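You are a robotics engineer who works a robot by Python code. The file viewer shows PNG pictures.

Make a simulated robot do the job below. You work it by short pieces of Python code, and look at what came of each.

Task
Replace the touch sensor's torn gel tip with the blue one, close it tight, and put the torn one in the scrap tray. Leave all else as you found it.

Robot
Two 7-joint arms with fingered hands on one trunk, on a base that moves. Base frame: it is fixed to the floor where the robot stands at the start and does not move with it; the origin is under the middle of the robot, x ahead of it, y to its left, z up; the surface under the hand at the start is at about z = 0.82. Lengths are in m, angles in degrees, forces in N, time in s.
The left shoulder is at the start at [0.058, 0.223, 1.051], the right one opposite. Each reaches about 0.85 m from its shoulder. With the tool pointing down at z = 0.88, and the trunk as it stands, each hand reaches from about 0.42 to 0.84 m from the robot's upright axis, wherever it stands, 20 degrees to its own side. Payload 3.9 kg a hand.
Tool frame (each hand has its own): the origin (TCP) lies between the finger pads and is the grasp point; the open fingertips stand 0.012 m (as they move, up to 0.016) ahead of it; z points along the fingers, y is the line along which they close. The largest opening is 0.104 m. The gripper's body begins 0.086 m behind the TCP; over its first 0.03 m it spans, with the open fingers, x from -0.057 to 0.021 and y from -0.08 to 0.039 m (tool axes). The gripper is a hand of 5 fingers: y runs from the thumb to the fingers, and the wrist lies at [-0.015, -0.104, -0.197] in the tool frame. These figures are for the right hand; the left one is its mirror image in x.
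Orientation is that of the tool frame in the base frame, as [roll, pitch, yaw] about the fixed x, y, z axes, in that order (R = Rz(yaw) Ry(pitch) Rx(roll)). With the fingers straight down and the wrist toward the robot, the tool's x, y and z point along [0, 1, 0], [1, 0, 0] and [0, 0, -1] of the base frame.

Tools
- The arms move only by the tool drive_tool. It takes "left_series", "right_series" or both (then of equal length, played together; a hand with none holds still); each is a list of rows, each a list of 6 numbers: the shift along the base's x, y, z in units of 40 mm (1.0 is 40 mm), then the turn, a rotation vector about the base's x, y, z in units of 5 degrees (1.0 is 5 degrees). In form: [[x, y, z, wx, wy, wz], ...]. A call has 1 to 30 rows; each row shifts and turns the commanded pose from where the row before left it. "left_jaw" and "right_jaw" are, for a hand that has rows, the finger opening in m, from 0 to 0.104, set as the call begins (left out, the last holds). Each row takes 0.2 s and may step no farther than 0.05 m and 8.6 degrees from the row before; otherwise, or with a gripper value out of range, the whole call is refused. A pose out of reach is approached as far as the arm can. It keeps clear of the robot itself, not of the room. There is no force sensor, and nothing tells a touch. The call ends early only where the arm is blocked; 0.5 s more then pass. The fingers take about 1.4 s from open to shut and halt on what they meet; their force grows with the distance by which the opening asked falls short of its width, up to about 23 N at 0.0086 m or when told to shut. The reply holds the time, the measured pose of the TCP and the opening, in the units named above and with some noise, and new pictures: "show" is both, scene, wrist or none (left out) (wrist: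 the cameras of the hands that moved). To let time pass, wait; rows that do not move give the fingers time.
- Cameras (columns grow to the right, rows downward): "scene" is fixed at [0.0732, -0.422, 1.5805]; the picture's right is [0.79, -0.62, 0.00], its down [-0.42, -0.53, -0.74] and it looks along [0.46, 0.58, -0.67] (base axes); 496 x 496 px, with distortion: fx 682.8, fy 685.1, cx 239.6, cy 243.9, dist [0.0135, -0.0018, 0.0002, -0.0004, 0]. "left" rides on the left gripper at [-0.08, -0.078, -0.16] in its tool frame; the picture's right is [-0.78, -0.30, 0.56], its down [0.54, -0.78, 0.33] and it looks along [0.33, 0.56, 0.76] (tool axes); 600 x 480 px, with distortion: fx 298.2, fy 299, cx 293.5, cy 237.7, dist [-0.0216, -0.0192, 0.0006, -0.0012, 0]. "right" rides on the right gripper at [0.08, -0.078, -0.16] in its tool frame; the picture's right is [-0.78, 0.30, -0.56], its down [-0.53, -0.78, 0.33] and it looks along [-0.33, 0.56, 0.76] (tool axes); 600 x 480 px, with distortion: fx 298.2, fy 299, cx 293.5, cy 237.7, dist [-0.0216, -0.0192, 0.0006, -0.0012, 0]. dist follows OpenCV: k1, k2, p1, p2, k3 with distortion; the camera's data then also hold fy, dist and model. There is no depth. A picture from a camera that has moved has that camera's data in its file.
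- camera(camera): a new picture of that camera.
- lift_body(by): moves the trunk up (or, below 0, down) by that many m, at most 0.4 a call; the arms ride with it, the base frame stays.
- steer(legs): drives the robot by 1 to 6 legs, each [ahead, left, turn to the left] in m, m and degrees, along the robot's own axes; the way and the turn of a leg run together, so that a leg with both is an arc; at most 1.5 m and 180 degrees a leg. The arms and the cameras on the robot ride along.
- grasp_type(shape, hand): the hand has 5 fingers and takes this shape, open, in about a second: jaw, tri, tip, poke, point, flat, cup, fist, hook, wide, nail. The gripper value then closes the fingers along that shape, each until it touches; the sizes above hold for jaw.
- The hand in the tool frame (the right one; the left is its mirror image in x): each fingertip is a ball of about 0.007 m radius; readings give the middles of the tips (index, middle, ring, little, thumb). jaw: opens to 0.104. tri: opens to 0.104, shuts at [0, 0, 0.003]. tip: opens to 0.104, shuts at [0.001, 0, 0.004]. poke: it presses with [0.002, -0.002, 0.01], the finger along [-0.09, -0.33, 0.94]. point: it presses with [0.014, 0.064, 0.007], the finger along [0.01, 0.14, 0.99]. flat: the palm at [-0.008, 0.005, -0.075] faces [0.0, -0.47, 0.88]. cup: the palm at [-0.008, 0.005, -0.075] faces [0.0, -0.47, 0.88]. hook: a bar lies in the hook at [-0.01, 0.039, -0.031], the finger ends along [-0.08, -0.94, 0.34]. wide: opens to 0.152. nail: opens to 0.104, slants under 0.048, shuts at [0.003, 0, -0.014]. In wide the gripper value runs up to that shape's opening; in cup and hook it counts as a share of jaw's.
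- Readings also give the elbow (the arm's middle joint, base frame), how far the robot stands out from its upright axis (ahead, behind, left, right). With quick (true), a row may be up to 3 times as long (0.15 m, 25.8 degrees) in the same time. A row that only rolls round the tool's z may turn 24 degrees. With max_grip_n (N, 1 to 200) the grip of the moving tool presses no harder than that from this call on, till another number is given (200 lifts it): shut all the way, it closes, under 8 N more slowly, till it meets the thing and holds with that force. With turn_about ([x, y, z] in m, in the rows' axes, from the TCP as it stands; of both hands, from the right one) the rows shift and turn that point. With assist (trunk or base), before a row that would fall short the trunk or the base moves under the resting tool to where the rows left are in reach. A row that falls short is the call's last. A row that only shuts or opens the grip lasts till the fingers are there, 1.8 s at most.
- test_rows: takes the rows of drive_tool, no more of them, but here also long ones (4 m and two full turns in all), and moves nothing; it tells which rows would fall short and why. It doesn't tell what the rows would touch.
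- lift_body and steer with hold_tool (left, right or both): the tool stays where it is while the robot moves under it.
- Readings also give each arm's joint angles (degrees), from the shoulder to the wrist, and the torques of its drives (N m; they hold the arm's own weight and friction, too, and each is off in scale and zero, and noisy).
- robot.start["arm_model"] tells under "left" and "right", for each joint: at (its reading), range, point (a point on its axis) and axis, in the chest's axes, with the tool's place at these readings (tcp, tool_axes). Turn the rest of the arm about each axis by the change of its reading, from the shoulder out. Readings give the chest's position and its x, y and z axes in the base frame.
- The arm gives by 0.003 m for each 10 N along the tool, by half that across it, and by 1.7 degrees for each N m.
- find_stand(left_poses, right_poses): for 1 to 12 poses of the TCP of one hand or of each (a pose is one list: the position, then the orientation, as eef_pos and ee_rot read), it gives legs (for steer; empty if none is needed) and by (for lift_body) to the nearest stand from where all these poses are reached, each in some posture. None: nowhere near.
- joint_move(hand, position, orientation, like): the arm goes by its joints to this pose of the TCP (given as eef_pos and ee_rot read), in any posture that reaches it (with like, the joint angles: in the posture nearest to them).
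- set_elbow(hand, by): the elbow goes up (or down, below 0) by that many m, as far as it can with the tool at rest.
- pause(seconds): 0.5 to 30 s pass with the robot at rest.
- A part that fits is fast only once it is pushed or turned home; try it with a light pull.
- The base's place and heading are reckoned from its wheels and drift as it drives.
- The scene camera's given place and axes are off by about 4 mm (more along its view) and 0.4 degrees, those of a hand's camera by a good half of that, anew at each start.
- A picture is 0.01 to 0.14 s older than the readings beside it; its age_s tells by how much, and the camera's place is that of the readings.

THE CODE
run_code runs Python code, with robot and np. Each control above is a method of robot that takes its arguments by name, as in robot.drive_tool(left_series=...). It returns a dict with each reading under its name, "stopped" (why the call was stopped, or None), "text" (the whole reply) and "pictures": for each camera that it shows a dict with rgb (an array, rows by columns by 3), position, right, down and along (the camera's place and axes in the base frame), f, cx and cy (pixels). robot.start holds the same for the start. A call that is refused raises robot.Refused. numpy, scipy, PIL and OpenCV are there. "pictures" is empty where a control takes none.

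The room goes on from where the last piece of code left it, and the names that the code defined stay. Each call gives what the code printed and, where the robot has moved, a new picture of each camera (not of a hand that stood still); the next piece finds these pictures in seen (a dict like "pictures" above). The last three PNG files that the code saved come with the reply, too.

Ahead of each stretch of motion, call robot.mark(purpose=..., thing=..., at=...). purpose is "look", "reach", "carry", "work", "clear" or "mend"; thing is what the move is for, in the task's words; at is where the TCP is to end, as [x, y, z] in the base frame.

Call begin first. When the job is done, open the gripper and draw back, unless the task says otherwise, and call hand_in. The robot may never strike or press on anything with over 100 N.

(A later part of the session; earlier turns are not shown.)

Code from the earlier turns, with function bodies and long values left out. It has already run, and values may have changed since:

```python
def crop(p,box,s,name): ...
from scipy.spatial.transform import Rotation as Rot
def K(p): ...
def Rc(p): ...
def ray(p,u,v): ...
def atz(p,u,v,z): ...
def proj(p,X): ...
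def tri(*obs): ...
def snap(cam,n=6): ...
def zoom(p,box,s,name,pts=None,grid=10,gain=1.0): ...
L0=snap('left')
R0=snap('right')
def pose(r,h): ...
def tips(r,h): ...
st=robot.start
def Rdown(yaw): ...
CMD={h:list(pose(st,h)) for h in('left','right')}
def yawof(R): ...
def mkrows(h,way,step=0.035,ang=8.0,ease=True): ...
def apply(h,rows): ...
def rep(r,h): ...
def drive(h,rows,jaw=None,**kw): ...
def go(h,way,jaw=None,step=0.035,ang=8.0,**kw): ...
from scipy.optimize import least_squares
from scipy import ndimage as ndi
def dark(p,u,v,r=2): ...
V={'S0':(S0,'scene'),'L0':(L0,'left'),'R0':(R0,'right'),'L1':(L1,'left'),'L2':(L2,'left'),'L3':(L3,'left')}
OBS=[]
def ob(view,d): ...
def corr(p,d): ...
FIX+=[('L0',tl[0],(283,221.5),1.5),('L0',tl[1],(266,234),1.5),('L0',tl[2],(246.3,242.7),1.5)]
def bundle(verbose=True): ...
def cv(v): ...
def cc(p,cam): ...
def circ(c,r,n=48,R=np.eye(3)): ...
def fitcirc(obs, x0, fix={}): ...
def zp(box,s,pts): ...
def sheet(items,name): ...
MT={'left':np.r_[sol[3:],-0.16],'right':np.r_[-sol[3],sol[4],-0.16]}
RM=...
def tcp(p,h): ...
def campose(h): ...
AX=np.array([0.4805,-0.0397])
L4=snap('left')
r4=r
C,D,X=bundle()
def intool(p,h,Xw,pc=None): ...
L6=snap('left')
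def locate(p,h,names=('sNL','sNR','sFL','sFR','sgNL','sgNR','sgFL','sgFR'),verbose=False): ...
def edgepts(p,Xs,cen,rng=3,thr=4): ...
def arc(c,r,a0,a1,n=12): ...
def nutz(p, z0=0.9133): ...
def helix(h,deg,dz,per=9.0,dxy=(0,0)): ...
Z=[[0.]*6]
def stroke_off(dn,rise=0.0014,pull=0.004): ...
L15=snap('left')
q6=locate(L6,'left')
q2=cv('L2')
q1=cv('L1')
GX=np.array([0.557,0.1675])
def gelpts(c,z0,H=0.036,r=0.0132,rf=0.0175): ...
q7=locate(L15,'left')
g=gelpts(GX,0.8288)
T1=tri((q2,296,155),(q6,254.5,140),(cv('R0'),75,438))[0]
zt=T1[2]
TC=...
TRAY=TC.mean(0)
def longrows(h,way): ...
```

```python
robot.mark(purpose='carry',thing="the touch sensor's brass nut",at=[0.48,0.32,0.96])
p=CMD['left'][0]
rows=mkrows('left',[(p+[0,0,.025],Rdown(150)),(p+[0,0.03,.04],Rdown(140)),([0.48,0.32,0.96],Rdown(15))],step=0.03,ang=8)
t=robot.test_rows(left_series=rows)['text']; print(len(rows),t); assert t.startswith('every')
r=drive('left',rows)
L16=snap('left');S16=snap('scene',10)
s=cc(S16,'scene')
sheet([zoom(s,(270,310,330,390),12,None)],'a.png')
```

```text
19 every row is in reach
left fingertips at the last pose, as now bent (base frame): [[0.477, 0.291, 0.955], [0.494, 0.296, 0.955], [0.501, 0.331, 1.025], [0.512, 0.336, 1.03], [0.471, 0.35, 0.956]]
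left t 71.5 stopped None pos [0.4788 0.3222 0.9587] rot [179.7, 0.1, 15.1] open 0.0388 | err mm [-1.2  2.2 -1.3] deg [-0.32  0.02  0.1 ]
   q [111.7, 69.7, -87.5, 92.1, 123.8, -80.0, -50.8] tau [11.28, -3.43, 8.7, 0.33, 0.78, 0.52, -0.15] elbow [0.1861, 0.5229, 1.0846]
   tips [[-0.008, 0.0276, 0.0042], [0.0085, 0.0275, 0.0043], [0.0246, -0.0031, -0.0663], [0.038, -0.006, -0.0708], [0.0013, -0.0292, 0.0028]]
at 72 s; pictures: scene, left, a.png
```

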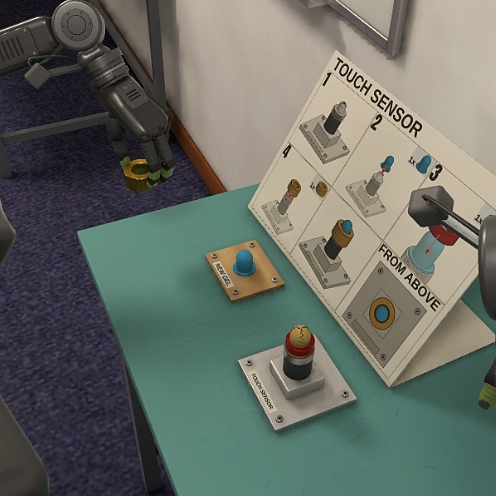

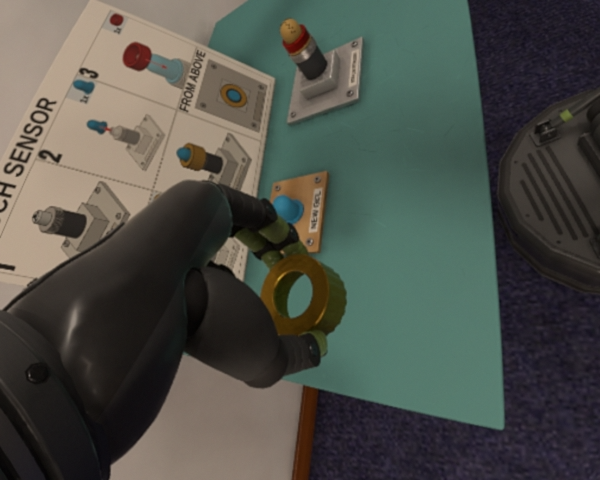

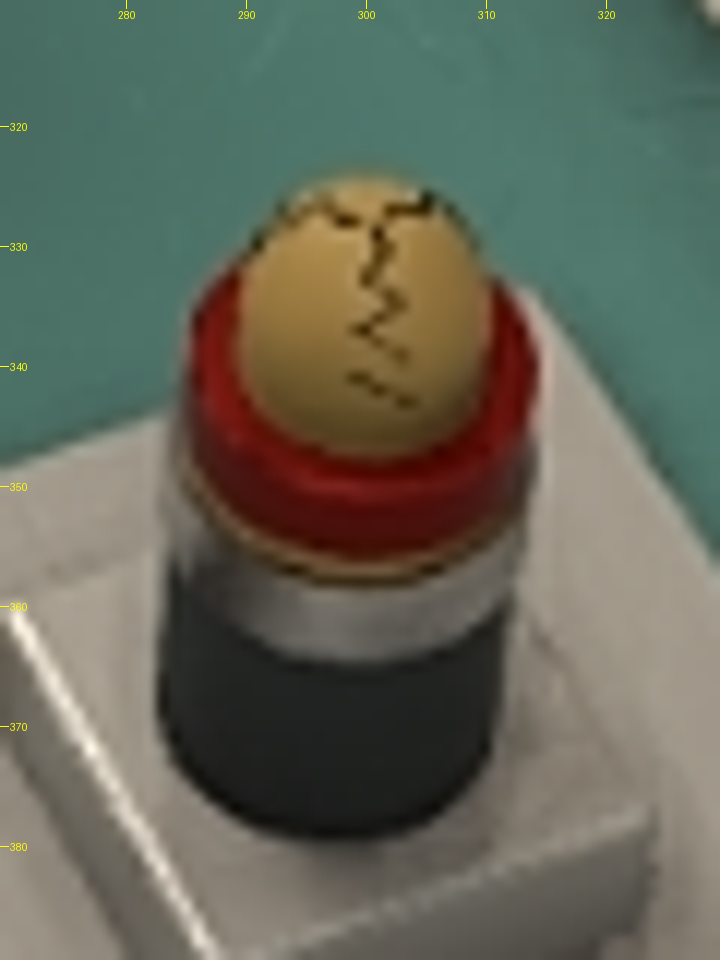

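```python
def zat(p,u,v,rad,c=None):
    c=AX if c is None else c
    return least_squares(lambda z:np.linalg.norm(atz(p,u,v,z[0])[:2]-c)-rad,[0.9 if rad>0 else .9],x_scale=1e-3).x[0]
for nm,v,rad in(('ring top',350.7,.0183),('ring bottom',356.3,.0183),('flange bottom',358.2,.0178),('thread bottom',364.6,.019),('gel at ring top',347.8,.013)): print(nm,zat(s,299,v,rad))
robot.mark(purpose='reach',thing="the red ring on the torn gel tip",at=[0.4805,-0.0397,0.907])
r=robot.grasp_type(shape='tri',hand='right'); rep(r,'right')
r=go('right',[([0.495,-0.13,1.01],Rdown(105))],jaw=0.06)
R1=snap('right');SR1=snap('scene');rr1=r
r=go('right',[([*AX,0.96],Rdown(120))])
R2=snap('right');SR2=snap('scene');rr2=r;LR2=snap('left')
zoom(R1,(100,150,400,420),4,'a.png');zoom(R2,(120,190,380,420),4,'b.png')
```

```text
ring top 0.9103368351164003
ring bottom 0.8993120312240317
flange bottom 0.8948830626770501
thread bottom 0.8834630016734534
gel at ring top 0.9094408660732015
right t 72.4 stopped None pos [ 0.5193 -0.2893  1.0861] rot [-179.8, 0.0, 89.9] open 0.1022 | err mm [0.9 2.2 1.5] deg [0.  0.1 0. ]
   q [98.8, 50.2, -43.2, 101.1, -110.6, 109.2, -142.3] tau [12.79, -0.43, 6.31, 0.28, -0.54, -0.64, 0.08] elbow [0.2782, -0.4666, 1.0643]
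   tips [[0.0091, 0.0581, 0.003], [-0.0095, 0.0587, 0.0041], [-0.025, -0.0076, -0.0528], [-0.037, -0.009, -0.0567], [0.0, -0.0595, 0.0015]]
right t 75.0 stopped None pos [ 0.4953 -0.1278  1.0118] rot [179.9, 0.0, 105.1] open 0.0598 | err mm [0.3 2.2 1.8] deg [ 0.03 -0.1   0.1 ]
   q [100.0, 40.6, -58.4, 114.2, -108.2, 97.7, -128.3] tau [13.63, 0.1, 7.34, -0.86, -0.59, -0.43, 0.05] elbow [0.3172, -0.4226, 1.0632]
   tips [[0.0094, 0.0372, 0.0034], [-0.009, 0.0375, 0.004], [-0.0258, -0.0069, -0.0557], [-0.0357, -0.0075, -0.0626], [0.0, -0.0381, 0.0034]]
right t 76.3 stopped None pos [ 0.4792 -0.0391  0.9632] rot [179.8, 0.0, 119.9] open 0.0598 | err mm [-1.3  0.6  3.2] deg [ 0.1  -0.17 -0.1 ]
   q [95.4, 31.2, -63.1, 115.1, -112.2, 90.1, -131.8] tau [13.32, 0.16, 7.75, 0.33, -0.69, -0.63, 0.15] elbow [0.351, -0.3774, 1.036]
   tips [[0.0094, 0.0372, 0.0034], [-0.009, 0.0375, 0.004], [-0.0258, -0.0069, -0.0557], [-0.0357, -0.0075, -0.0626], [0.0, -0.0381, 0.0034]]
at 76 s; pictures: scene, right, a.png, b.png
```

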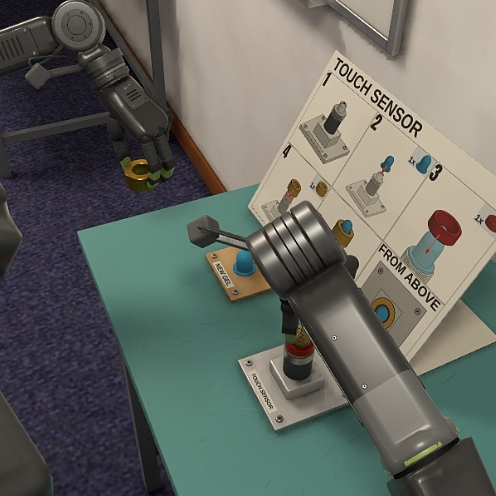

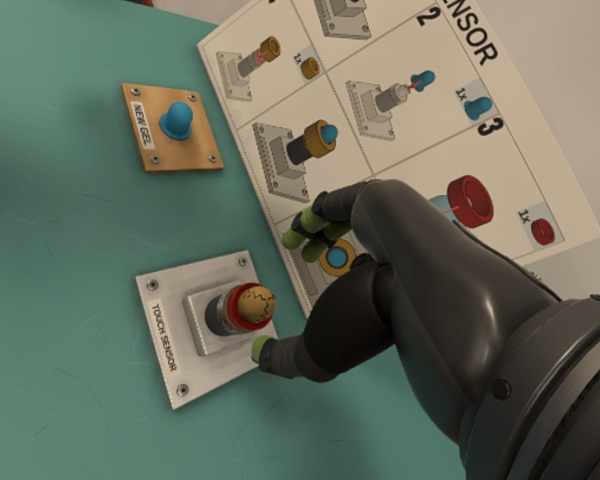

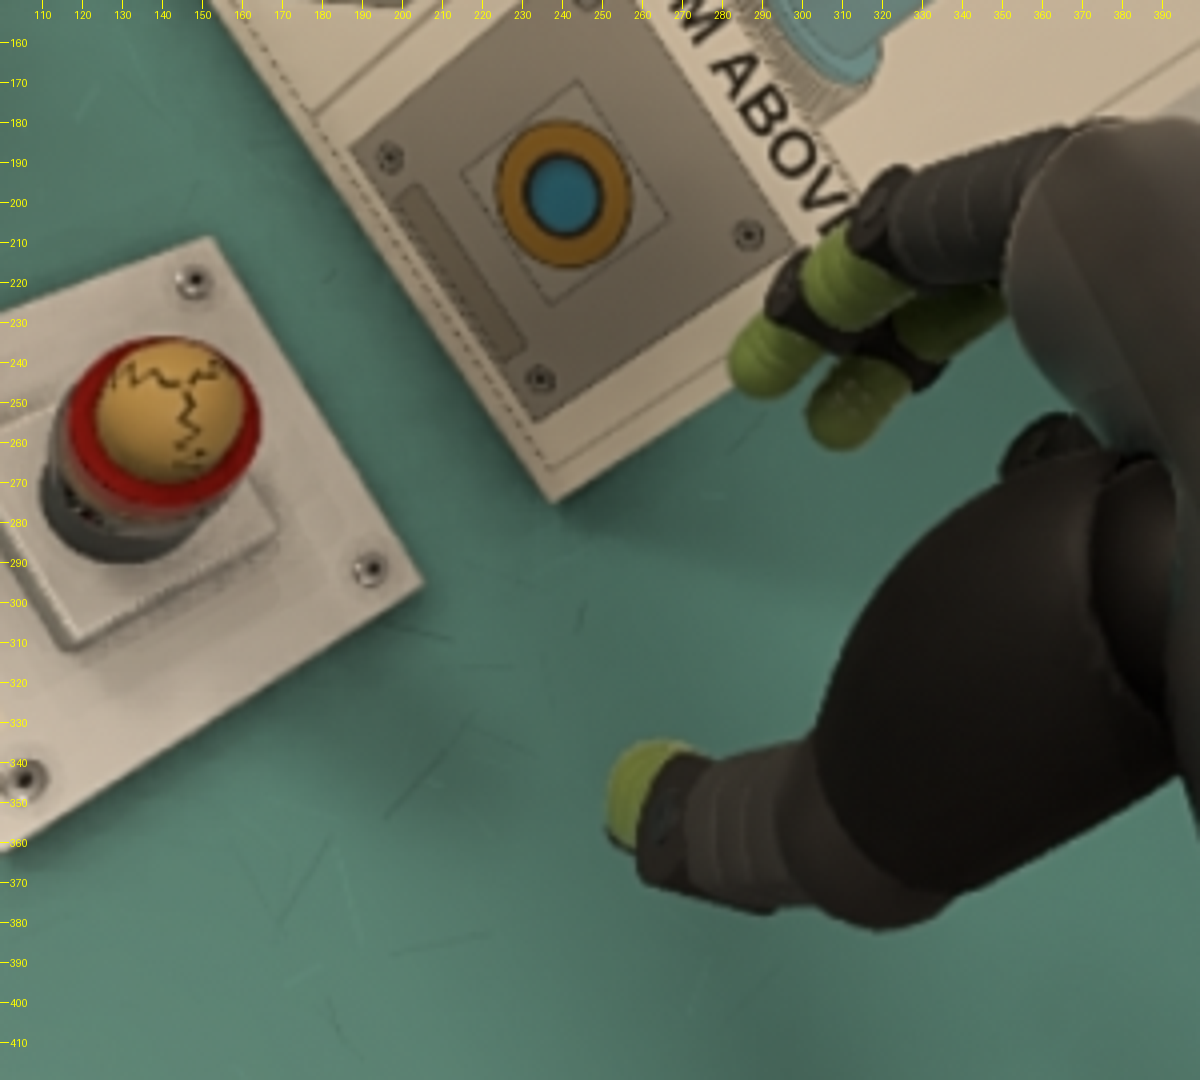

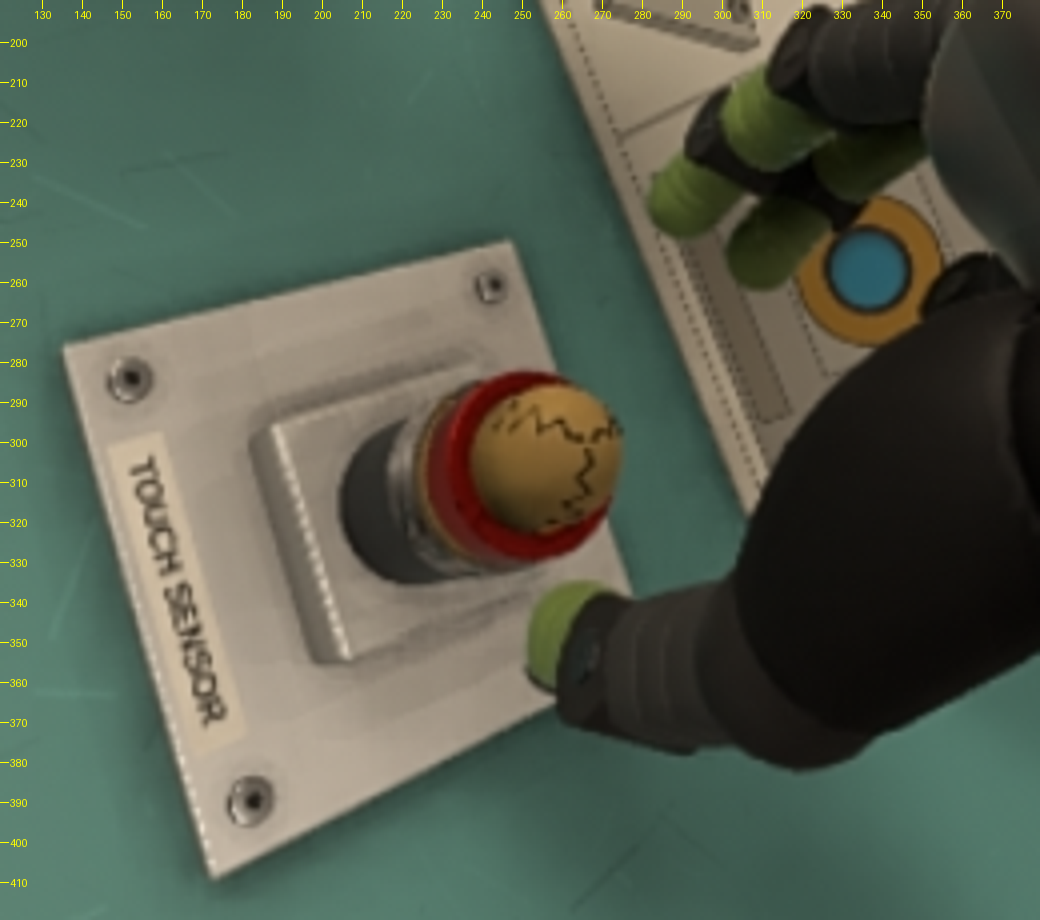

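```python
def autoob(name,p,h,skip=(),tol=3.0):
    V[name]=(p,h); q=cc(p,h); got=[]
    g=p['rgb'].astype(float).mean(2)
    for n in X:
        if n[0]!='s' or n in skip: continue
        u,v=proj(q,X[n])[0]
        if not(8<u<592 and 8<v<472): continue
        uv=np.array(dark(p,u,v,3)); iu,iv=int(round(uv[0])),int(round(uv[1]))
        ringv=np.median([g[iv+b,iu+a] for a,b in((3,0),(-3,0),(0,3),(0,-3),(2,2),(-2,2),(2,-2),(-2,-2))])
        if np.linalg.norm(uv-[u,v])<tol and g[iv,iu]<0.72*ringv and ringv>60: OBS.append((name,n,uv,0.3)); got.append((n,(uv-[u,v]).round(1).tolist()))
    print(name,got)
autoob('R1',R1,'right');autoob('R2',R2,'right',skip=('skNL','skNR','skFR','skFL','sFR'))
autoob('L15',L15,'left',skip=('sNL','sgNR','sgNL'));autoob('L6',L6,'left',skip=('sFR',)); autoob('L16',L16,'left',skip=('sgFL',))
def tipsc(L,r,h):
    p,R=tcp(L,h); return p+np.array(r[h+'_fingertips'])@R.T
FIX=[f for f in FIX if f[0]=='S0']
FIX=[(f[0],f[1]+[-0.0004,0.0013,0.0004],f[2],f[3]) for f in FIX]
t=tipsc(R0,st,'right'); FIX+=[('R0',t[0],(302.2,220),1.2),('R0',t[1],(318.7,232),1.2),('R0',t[2],(337.7,240.7),1.2)]
t=tipsc(L0,st,'left'); FIX+=[('L0',t[0],(283,221.5),1.2),('L0',t[1],(266,234),1.2),('L0',t[2],(246.3,242.7),1.2)]
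t=tipsc(R2,rr2,'right'); FIX+=[('R2',t[0],(290.5,240),1.2),('R2',t[1],(309.5,253),1.2)]
t=tipsc(L4,r4,'left'); FIX+=[('L4',t[0],(292.5,237.5),1.2),('L4',t[1],(273.3,250.5),1.2)]
C,D,X=bundle()
AXn=np.mean([X[k] for k in('sNL','sNR','sFL','sFR')],0)[:2]; print(AXn)
qa,qb=cv('R1'),cv('R2'); s=cc(S16,'scene')
pts=np.vstack([circ([*AXn,.9098],.0183),circ([*AXn,.8993],.0183)])
sheet([zoom(qa,(105,225,175,295),8,None,proj(qa,pts)),zoom(qb,(200,275,280,345),8,None,proj(qb,pts))],'a.png')
```

```text
R1 [('sFL', [-0.2, -0.2]), ('sFR', [-0.6, -0.1]), ('sNL', [-0.2, 0.2]), ('sNR', [-0.6, -0.1]), ('sgFL', [-0.3, -0.4]), ('sgFR', [-0.1, -0.1]), ('sgNR', [-0.1, 0.2]), ('skFL', [-0.2, -0.3]), ('skFR', [0.1, 0.1]), ('skNL', [-0.3, -0.3]), ('skNR', [-0.5, -0.4])]
R2 [('sFL', [0.4, -0.2]), ('sNL', [0.1, 0.0]), ('sNR', [-0.2, -0.0]), ('sgFL', [0.2, -0.7]), ('sgFR', [0.2, -0.3]), ('sgNL', [0.4, -0.5]), ('sgNR', [0.3, -0.4])]
L15 [('sFL', [0.8, -0.2]), ('sFR', [0.1, -0.3]), ('sNR', [0.0, -0.5]), ('sgFR', [1.0, -0.3]), ('skFL', [0.2, 0.3]), ('skNL', [0.1, 0.1]), ('skNR', [0.2, 0.1])]
L6 [('sFL', [0.4, -0.1]), ('sNL', [-0.2, -0.0]), ('sNR', [0.0, 0.3]), ('skNL', [0.7, -0.0])]
L16 [('sFL', [0.9, 1.0]), ('sNL', [0.7, 1.1]), ('sNR', [0.6, 1.5]), ('sgFR', [1.0, 0.6]), ('sgNL', [0.9, 0.5]), ('sgNR', [0.9, 0.7]), ('skFL', [1.6, 0.7]), ('skFR', [1.2, 0.2]), ('skNL', [0.9, 0.6]), ('skNR', [0.9, 0.4])]
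S0 rms 0.27 [('tip', [-0.7, -1.0])]
L0 rms 0.31 [('tip', [-0.2, 0.9])]
R0 rms 0.41 [('tip', [-0.2, 1.5])]
L1 rms 0.23 []
L2 rms 0.26 []
L3 rms 0.22 []
L4 rms 0.65 [('cNL', [-1.7, -0.8]), ('tip', [1.2, -0.6])]
R1 rms 0.12 []
R2 rms 0.36 [('tip', [-0.6, -1.1])]
L15 rms 0.14 []
L6 rms 0.12 []
L16 rms 0.16 []
scene [ 2.2488  0.5088 -2.6166] [-0.2684  0.3139 -0.2064]
left [ 0.8783 -0.0674  4.6216] [ 0.0119 -0.1133 -0.2002]
right [ 0.9856  1.3335 -0.6595] [-0.0597 -0.0802  0.0442]
S0 [ 0.  0. -0.] [-0.  0. -0.]
L0 [ 0.0903 -0.1314 -0.1354] [ 0.0203  0.0258 -0.0564]
R0 [-0.1158 -0.0503 -0.0161] [ 0.0297 -0.0065  0.0328]
L1 [-0.2488  0.3589  0.2112] [-0.0677 -0.0489  0.0404]
L2 [ 0.5642  0.2356 -0.1214] [-0.0384  0.0757 -0.0154]
L3 [-0.1523  0.0697  0.9356] [ 0.0305 -0.0271  0.0497]
L4 [ 0.4051 -0.1458  0.1483] [ 0.0191  0.0328 -0.0003]
R1 [ 0.3277  0.0484 -0.156 ] [-0.008   0.0106  0.0128]
R2 [-0.1597  0.0534  0.1456] [-0.0277 -0.0122 -0.0418]
L15 [-0.2726 -0.2366  0.1532] [-0.0201 -0.0571 -0.0669]
L6 [-0.0338 -0.1302 -0.2904] [0.0076 0.0172 0.0671]
L16 [-0.2399 -0.0054 -0.6067] [ 0.0459 -0.0275 -0.0382]
s [ 0.4808 -0.0394  0.8319] 0.09608499671659154 0.09591900851751102
c [ 0.4809 -0.0393  0.8278] 0.11977717508339818 0.11918282887484265
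sg [0.557  0.1681 0.832 ] 0.08599803274432412 0.06603159725484649
g [0.5568 0.1679 0.8281] 0.10969402376150329 0.09004174309042853
[ 0.4808 -0.0394]
at 76 s; pictures: a.png
```

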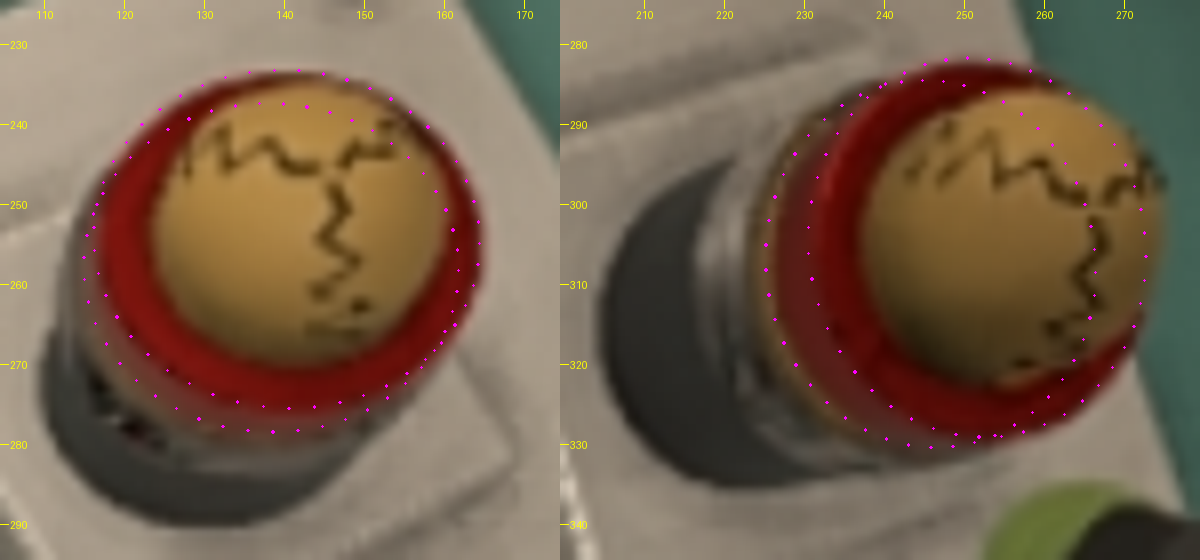

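```python
AX=AXn.copy(); GX=np.mean([X[k] for k in('sgNL','sgNR','sgFL','sgFR')],0)[:2]
def tcpq(q,h):
    """TCP pose from a refined camera"""
    d=C[h]; Rr=Rot.from_rotvec(d[3:]).as_matrix()@Rc(q)   # given-camera axes
    pos=q['position']-Rr.T@d[:3]; R=Rr.T@RM[h].T
    return pos-R@MT[h],R
def where(h,n=4,verbose=True,names=('sNL','sNR','sFL','sFR','sgNL','sgNR','sgFL','sgFR','skNL','skNR','skFL','skFR')):
    L=snap(h,n); q=locate(L,h,names=names,verbose=verbose); p,R=tcpq(q,h)
    if verbose: print('tcp',p,yawof(R).round(2),'minus cmd',(p-CMD[h][0])*1000)
    return q,p,R
p,R=tcpq(qb,'right'); offR=p-CMD['right'][0]; print(p,offR)
tgt=np.r_[AX,0.909]-Rdown(120)@[0,0.0005,0]
r=go('right',[(tgt-offR,Rdown(120))],jaw=0.054,step=0.018)
q,p,R=where('right'); print(R.T@(np.r_[AX,0.9042]-p)); Q3=q
lq=locate(snap('left'),'left')
sheet([zoom(q,(230,215,350,370),6,None,proj(q,p+np.array(r['right_fingertips'])@R.T)),zoom(lq,(260,0,340,90),8,None)],'a.png')
```

```text
[ 0.4797 -0.0375  0.9623] [-0.0008  0.0022  0.0023]
right t 77.6 stopped None pos [ 0.4799 -0.0409  0.9086] rot [179.9, 0.1, 119.9] open 0.0531 | err mm [-1.2041  1.0227  1.901 ] deg [-0.04 -0.14 -0.1 ]
   q [89.6, 33.2, -66.8, 117.7, -118.4, 85.7, -131.0] tau [13.65, -0.25, 7.41, 0.5, -0.71, -0.6, 0.06] elbow [0.3391, -0.3886, 1.01]
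   tips [[0.0092, 0.0338, 0.0039], [-0.009, 0.0339, 0.0042], [-0.0256, -0.0061, -0.0549], [-0.0372, -0.0077, -0.0626], [-0.0001, -0.0347, 0.0029]]
locate ['sNL', 'sNR', 'sFL', 'sgNL', 'sgNR', 'sgFL', 'sgFR'] [-0.03  0.04  0.2   0.19  0.13 -0.02 -0.06  0.1  -0.26 -0.2   0.14  0.12 -0.1  -0.36] [ 0.2141 -0.1809 -0.7442]
tcp [ 0.4806 -0.0394  0.9085] [-179.91   -0.05  119.9 ] minus cmd [-0.5518  2.4997  1.8393]
[-0.0001  0.0002  0.0043]
at 78 s; pictures: scene, right, a.png
```

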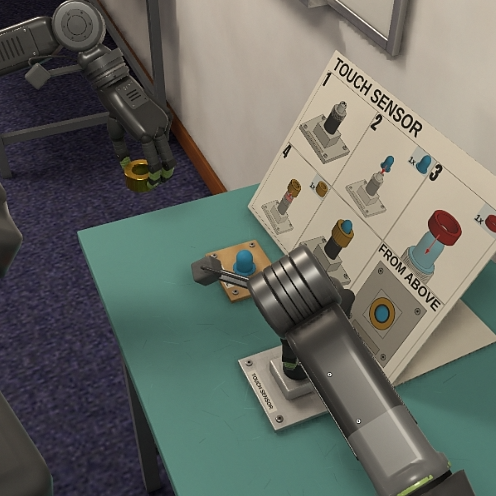

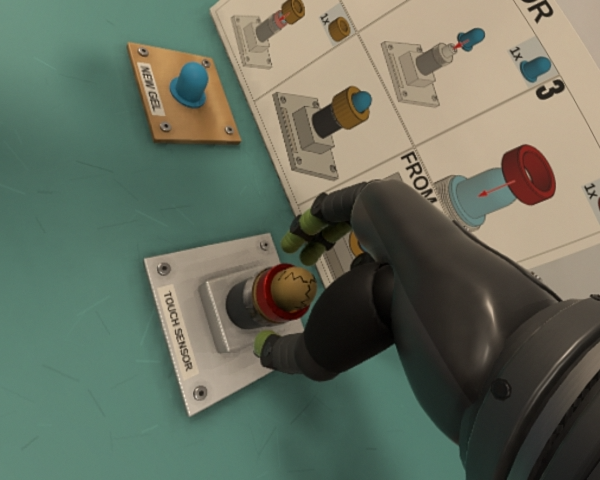

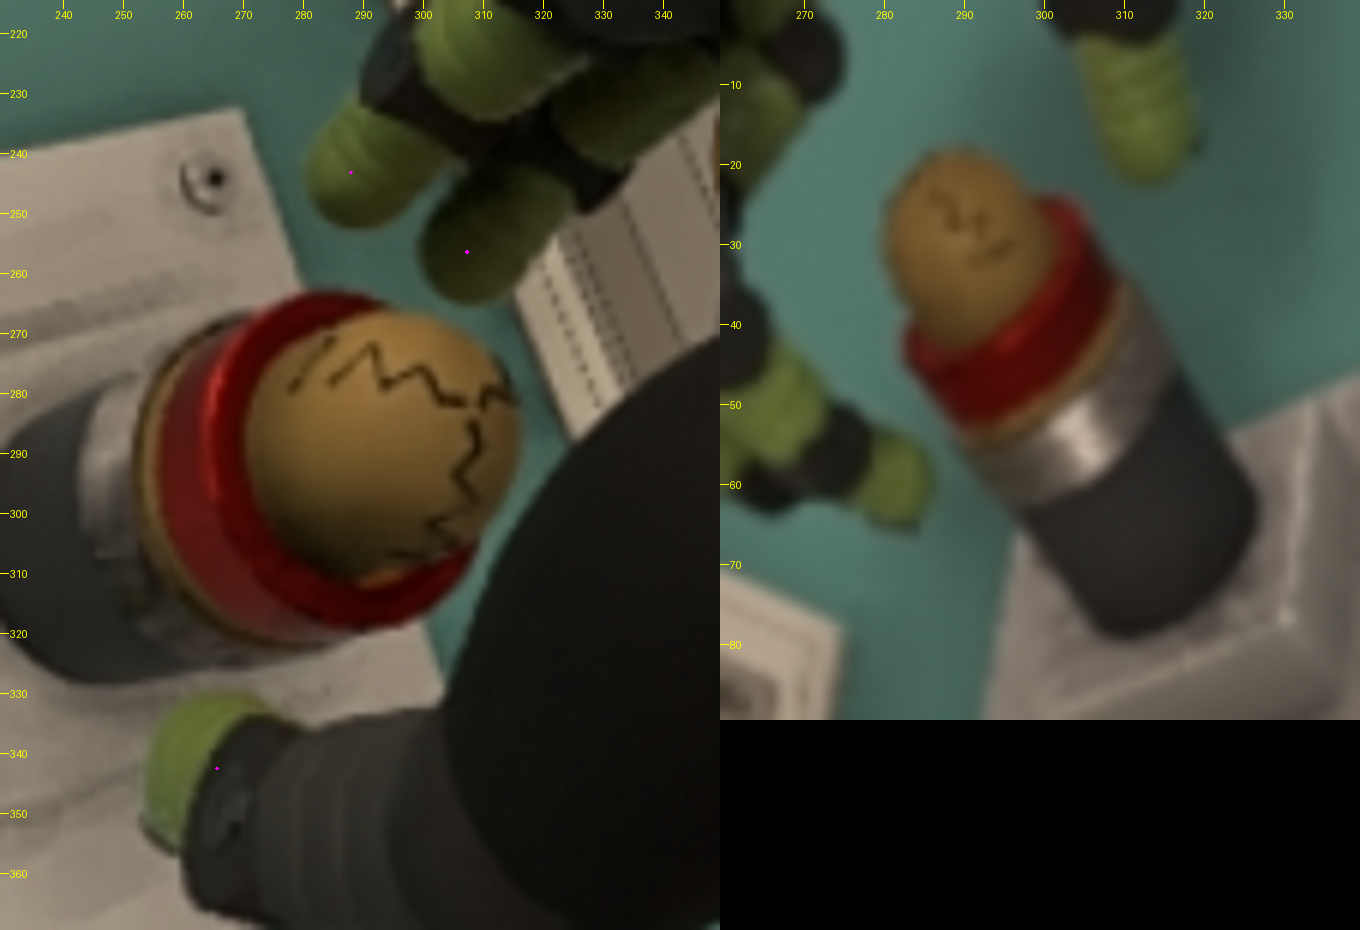

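```python
r=drive('right',Z,jaw=0.0,max_grip_n=8)
qa,p,R=where('right'); la=snap('left')
ims=[zoom(qa,(230,215,350,370),4,None),zoom(la,(260,0,340,90),7,None)]
print(r['right_opening'])
if 0.024<r['right_opening']<0.04:
    robot.mark(purpose='carry',thing="the red ring",at=[0.43,-0.17,0.832])
    r=go('right',[(CMD['right'][0]+[0,0,0.012],None)],step=0.005)
    qb,p,R=where('right'); lb=snap('left')
    sheet([zoom(qb,(230,215,350,370),4,None),zoom(lb,(260,0,340,90),7,None)],'b.png')
sheet(ims,'a.png')
```

```text
right t 79.3 stopped None pos [ 0.4798 -0.041   0.9084] rot [179.9, 0.1, 119.9] open 0.0293 | err mm [-1.3041  0.9227  1.701 ] deg [-0.04 -0.14 -0.1 ]
   q [89.5, 33.2, -66.8, 117.8, -118.4, 85.6, -131.0] tau [13.35, -0.04, 7.61, 0.65, -0.56, -0.5, 0.09] elbow [0.3378, -0.3889, 1.0061]
   tips [[0.0088, 0.0209, 0.0031], [-0.0092, 0.0213, 0.0041], [-0.0252, -0.0068, -0.0597], [-0.0363, -0.0082, -0.0667], [0.0004, -0.0247, 0.0032]]
locate ['sNL', 'sNR', 'sFL', 'sgNL', 'sgNR', 'sgFL', 'sgFR'] [-0.03 -0.08  0.05  0.25  0.24 -0.03 -0.1   0.23 -0.09 -0.2   0.09  0.   -0.15 -0.33] [ 0.0756 -0.234  -0.7903]
tcp [ 0.4803 -0.0394  0.9083] [-179.9    -0.05  119.89] minus cmd [-0.7691  2.4794  1.6278]
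0.0293
right t 80.6 stopped None pos [ 0.4797 -0.041   0.9209] rot [179.9, 0.1, 119.9] open 0.0306 | err mm [-1.4041  0.9227  2.201 ] deg [-0.04 -0.14 -0.1 ]
   q [90.9, 32.9, -66.0, 117.3, -116.9, 86.6, -131.2] tau [13.86, -0.62, 7.6, 0.33, -0.65, -0.55, 0.1] elbow [0.3414, -0.3858, 1.0116]
   tips [[0.0088, 0.0209, 0.0031], [-0.0092, 0.0213, 0.0041], [-0.0253, -0.0048, -0.0654], [-0.0367, -0.0054, -0.0703], [0.0004, -0.0247, 0.0032]]
locate ['sNL', 'sNR', 'sFL', 'sgNL', 'sgNR', 'sgFL', 'sgFR'] [-0.12 -0.02  0.21  0.1   0.04 -0.02  0.04 -0.08 -0.3  -0.29  0.18  0.22 -0.04 -0.01] [ 0.0698 -0.2956 -0.4483]
tcp [ 0.4805 -0.0395  0.9204] [-179.97    0.13  119.86] minus cmd [-0.612   2.4532  1.7139]
at 81 s; pictures: scene, right, b.png, a.png
```

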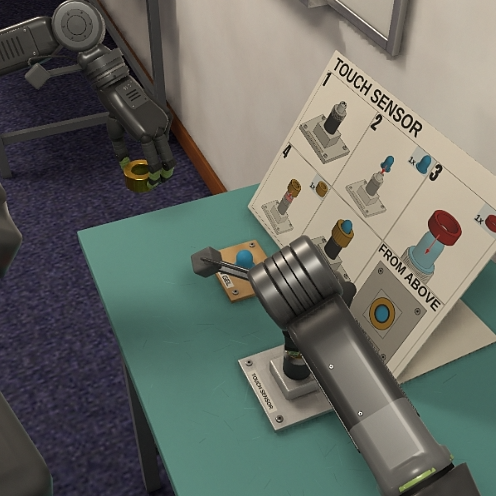

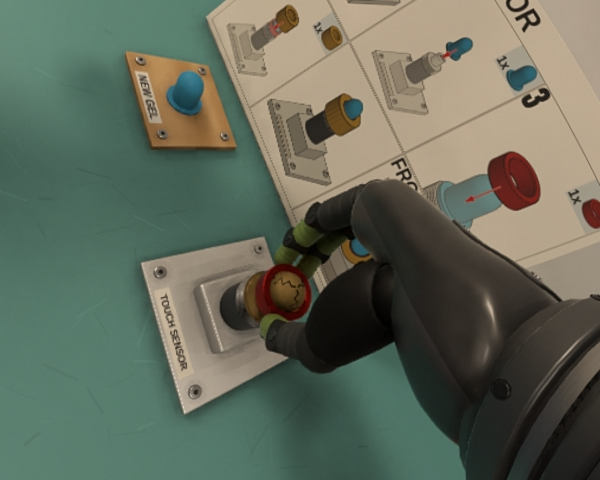

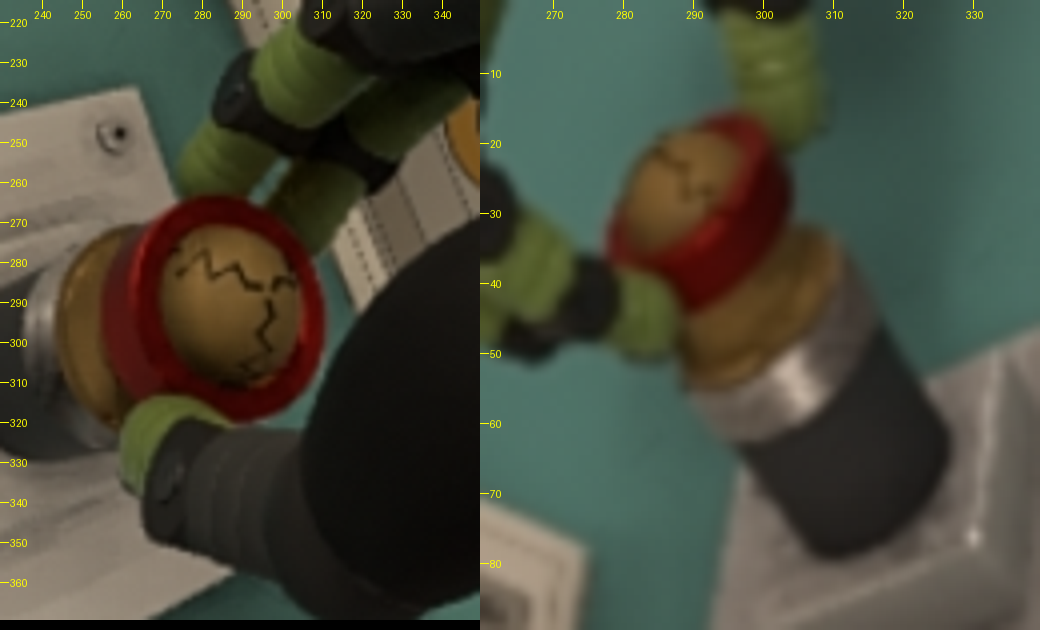

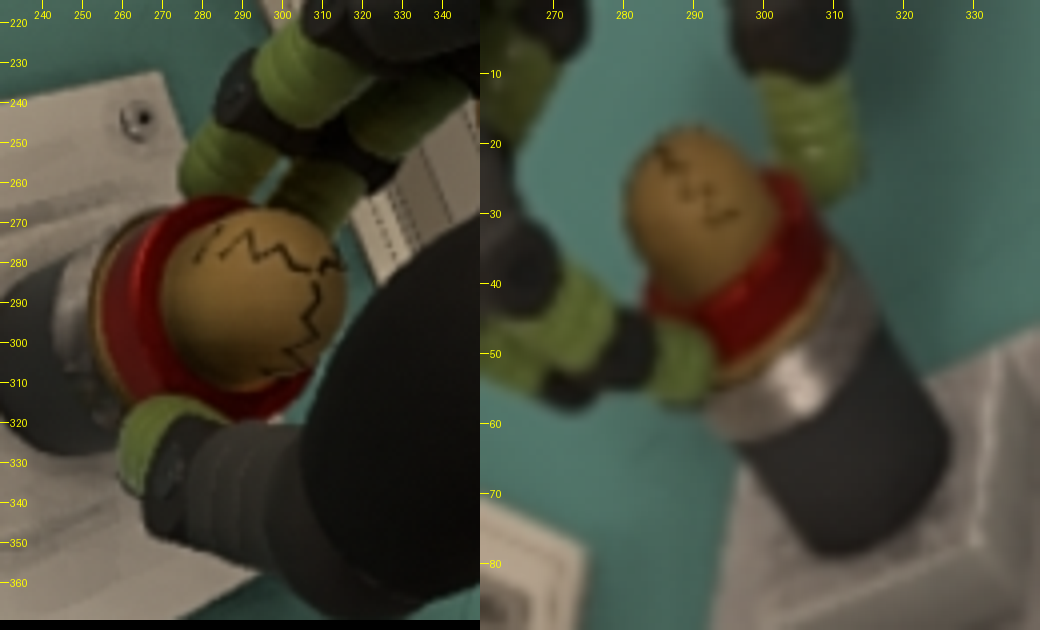

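```python
def ortho(p,xs,ys,z):
    XX,YY=np.meshgrid(xs,ys); uv=proj(p,np.c_[XX.ravel(),YY.ravel(),np.full(XX.size,z)])
    g=p['rgb'].astype(float).mean(2); a=ndi.map_coordinates(g,[uv[:,1],uv[:,0]],order=3).reshape(XX.shape)
    return ndi.gaussian_filter(a,1)-ndi.gaussian_filter(a,4)
xs=np.arange(0.40,0.50,0.0006);ys=np.arange(0.065,0.115,0.0006)
vs=[cv('L1'),cv('L3'),cv('R2'),cv('L2'),cv('S0')]
for z in np.arange(0.816,0.829,0.001):
    o=[ortho(p,xs,ys,z) for p in vs]; o=[(a-a.mean())/a.std() for a in o]
    print(round(z,3),round(np.mean([(o[i]*o[j]).mean() for i in range(5) for j in range(i)]),3),end=' | ')
```

```text
0.816 0.038 | 0.817 0.123 | 0.818 0.289 | 0.819 0.525 | 0.82 0.735 | 0.821 0.786 | 0.822 0.644 | 0.823 0.414 | 0.824 0.221 | 0.825 0.112 | 0.826 0.059 | 0.827 0.03 | 0.828 0.011 | 0.829 -0.0 |
at 81 s; pictures: none, as the robot has not moved
```

```python
offR=np.array([-0.0006,0.0025,0.0018])
RING=np.array([0.465,-0.175])
way=[(np.r_[AX,0.945]-offR,None),(np.r_[AX+[-0.003,-0.025],0.958]-offR,None),(np.r_[RING+[0.003,0.03],0.93]-offR,None),(np.r_[RING,0.88]-offR,None),(np.r_[RING,0.842]-offR,None)]
rows=mkrows('right',way,step=0.022)
t=robot.test_rows(right_series=rows)['text']; print(len(rows),t); assert t.startswith('every')
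r=drive('right',rows)
q,p,R=where('right')
zoom(q,(230,215,350,370),6,'a.png',proj(q,np.vstack([circ(p+R@[0,0.0002,-0.001],.018),circ(p+R@[0,0.0002,0.0093],.018)])))
S17=snap('scene'); 
```

```text
12 every row is in reach
right fingertips at the last pose, as now bent (base frame): [[0.478, -0.158, 0.838], [0.487, -0.174, 0.838], [0.473, -0.2, 0.908], [0.479, -0.211, 0.913], [0.444, -0.188, 0.839]]
right t 83.6 stopped None pos [ 0.4643 -0.1766  0.8425] rot [179.9, 0.1, 119.9] open 0.0305 | err mm [-1.3  0.9  2.3] deg [-0.04 -0.14 -0.1 ]
   q [75.0, 59.8, -62.7, 126.2, -117.0, 70.5, -145.7] tau [11.06, 2.19, 7.66, 1.43, -0.45, -0.59, 0.11] elbow [0.2265, -0.4976, 0.9818]
   tips [[0.0088, 0.0209, 0.0031], [-0.0092, 0.0213, 0.0041], [-0.0253, -0.0045, -0.0659], [-0.0367, -0.0054, -0.0703], [0.0004, -0.0247, 0.0032]]
locate ['sNL', 'sNR', 'sFR', 'skNL', 'skNR', 'skFL', 'skFR'] [-0.25 -0.42  0.75  0.16 -0.5  -0.1   0.04  0.03  0.11  0.14 -0.41  0.08  0.13 -0.1 ] [ 0.3842 -0.8418  0.4643]
tcp [ 0.4651 -0.1757  0.8418] [-179.92    0.01  119.9 ] minus cmd [-0.4576  1.821   1.6457]
at 84 s; pictures: scene, right, a.png
```

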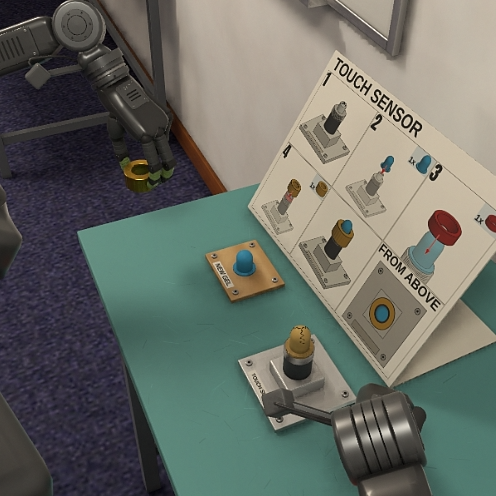

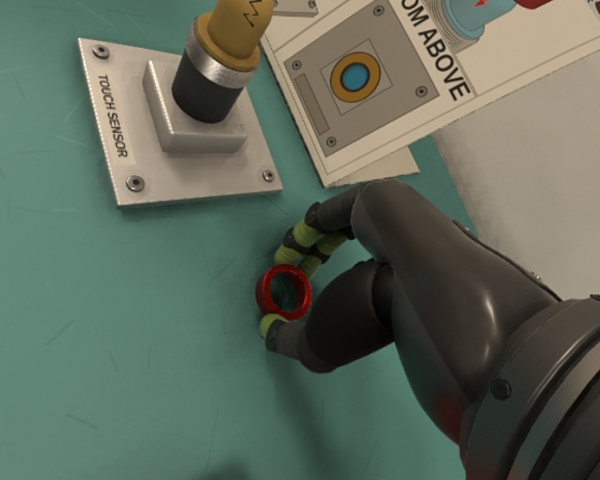

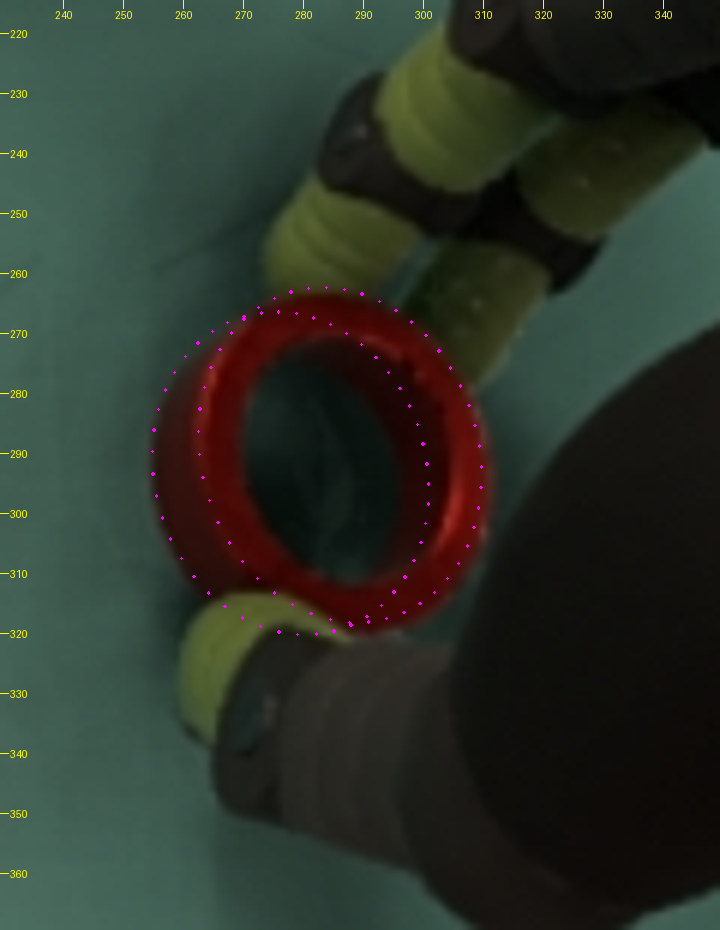

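```python
r=go('right',[(CMD['right'][0]+[0,0,-0.0103],None)],step=0.005)
q,p,R=where('right'); RINGCMD=CMD['right'][0].copy()
robot.mark(purpose='clear',thing="the red ring",at=[0.465,-0.175,0.87])
r=drive('right',Z,jaw=0.05)
qr,p,R=where('right')
a=zoom(qr,(230,215,350,370),5,None,proj(qr,np.vstack([circ(p+R@[0,0.0002,0.0005],.018),circ(p+R@[0,0.0002,0.0108],.018)])))
robot.mark(purpose='reach',thing="the torn gel tip",at=[*AX,0.916])
way=[(np.r_[RING,0.87]-offR,None),(np.r_[RING+[0.003,0.03],0.93]-offR,None),(np.r_[AX+[-0.003,-0.025],0.958]-offR,None),(np.r_[AX,0.95]-offR,None),(np.r_[AX,0.916]-offR,None)]
r=go('right',way,step=0.025)
q,p,R=where('right'); print(R.T@(np.r_[AX,0.912]-p)); la=snap('left')
g=gelpts(AX,0.896,H=0.037,r=0.013)
sheet([a,zoom(q,(230,215,350,370),5,None,proj(q,g))],'a.png');zoom(la,(260,0,340,90),7,'b.png')
```

```text
right t 84.7 stopped None pos [ 0.4642 -0.1761  0.8319] rot [179.8, 0.1, 119.9] open 0.0306 | err mm [-1.4  1.4  2. ] deg [ 0.01 -0.22 -0.1 ]
   q [73.7, 59.8, -63.3, 126.0, -118.6, 69.2, -145.6] tau [9.82, 3.21, 7.19, 1.4, -0.35, -0.65, 0.08] elbow [0.2259, -0.4952, 0.9784]
   tips [[0.0088, 0.0209, 0.0031], [-0.0092, 0.0213, 0.0041], [-0.0253, -0.0045, -0.0659], [-0.0367, -0.0054, -0.0703], [0.0004, -0.0247, 0.0032]]
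locate ['sNR', 'sFR', 'skNL', 'skNR', 'skFR'] [ 0.04 -0.15 -0.07  0.06 -0.12  0.05  0.05  0.11 -0.12 -0.07] [-0.663  -0.2851  0.2482]
tcp [ 0.4655 -0.1755  0.8316] [179.99   0.05 119.88] minus cmd [-0.0574  1.978   1.712 ]
right t 86.2 stopped None pos [ 0.4641 -0.1761  0.8317] rot [179.9, 0.1, 119.9] open 0.0511 | err mm [-1.5  1.4  1.8] deg [-0.04 -0.14 -0.1 ]
   q [73.7, 59.8, -63.3, 126.0, -118.6, 69.2, -145.6] tau [10.34, 2.46, 7.38, 1.44, -0.47, -0.62, 0.1] elbow [0.2259, -0.4952, 0.9784]
   tips [[0.0086, 0.033, 0.0045], [-0.0095, 0.0325, 0.0043], [-0.0245, -0.0059, -0.057], [-0.0372, -0.0071, -0.0641], [0.0002, -0.0331, 0.0021]]
locate ['sNL', 'sNR', 'sFR', 'skNL', 'skNR', 'skFR'] [-0.3  -0.16  0.38 -0.15 -0.14  0.2  -0.06  0.1   0.03  0.13 -0.14 -0.07] [-0.4692 -0.2029  0.102 ]
tcp [ 0.4653 -0.1756  0.8315] [-179.97    0.02  119.92] minus cmd [-0.2576  1.8961  1.6191]
right t 89.1 stopped None pos [ 0.4805 -0.0404  0.9171] rot [179.9, 0.1, 119.9] open 0.0509 | err mm [-0.8611  1.5267  2.9   ] deg [-0.04 -0.14 -0.1 ]
   q [90.0, 33.1, -66.3, 117.2, -117.7, 86.0, -131.4] tau [13.2, 0.55, 7.71, 0.39, -0.62, -0.59, 0.05] elbow [0.3436, -0.3868, 1.0127]
   tips [[0.0097, 0.0326, 0.0035], [-0.0095, 0.0325, 0.0043], [-0.025, -0.007, -0.0561], [-0.036, -0.0076, -0.0619], [0.0002, -0.0331, 0.0021]]
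locate ['sNL', 'sNR', 'sFL', 'sgNL', 'sgNR', 'sgFL', 'sgFR'] [-0.03 -0.06  0.1   0.15  0.11 -0.01  0.   -0.06  0.1  -0.19 -0.01  0.11 -0.14 -0.08] [ 0.5479 -0.319  -0.3212]
tcp [ 0.4808 -0.0397  0.9167] [179.99   0.1  119.87] minus cmd [-0.5292  2.2549  2.4979]
[0.0003 0.0001 0.0047]
at 89 s; pictures: scene, right, a.png, b.png
```

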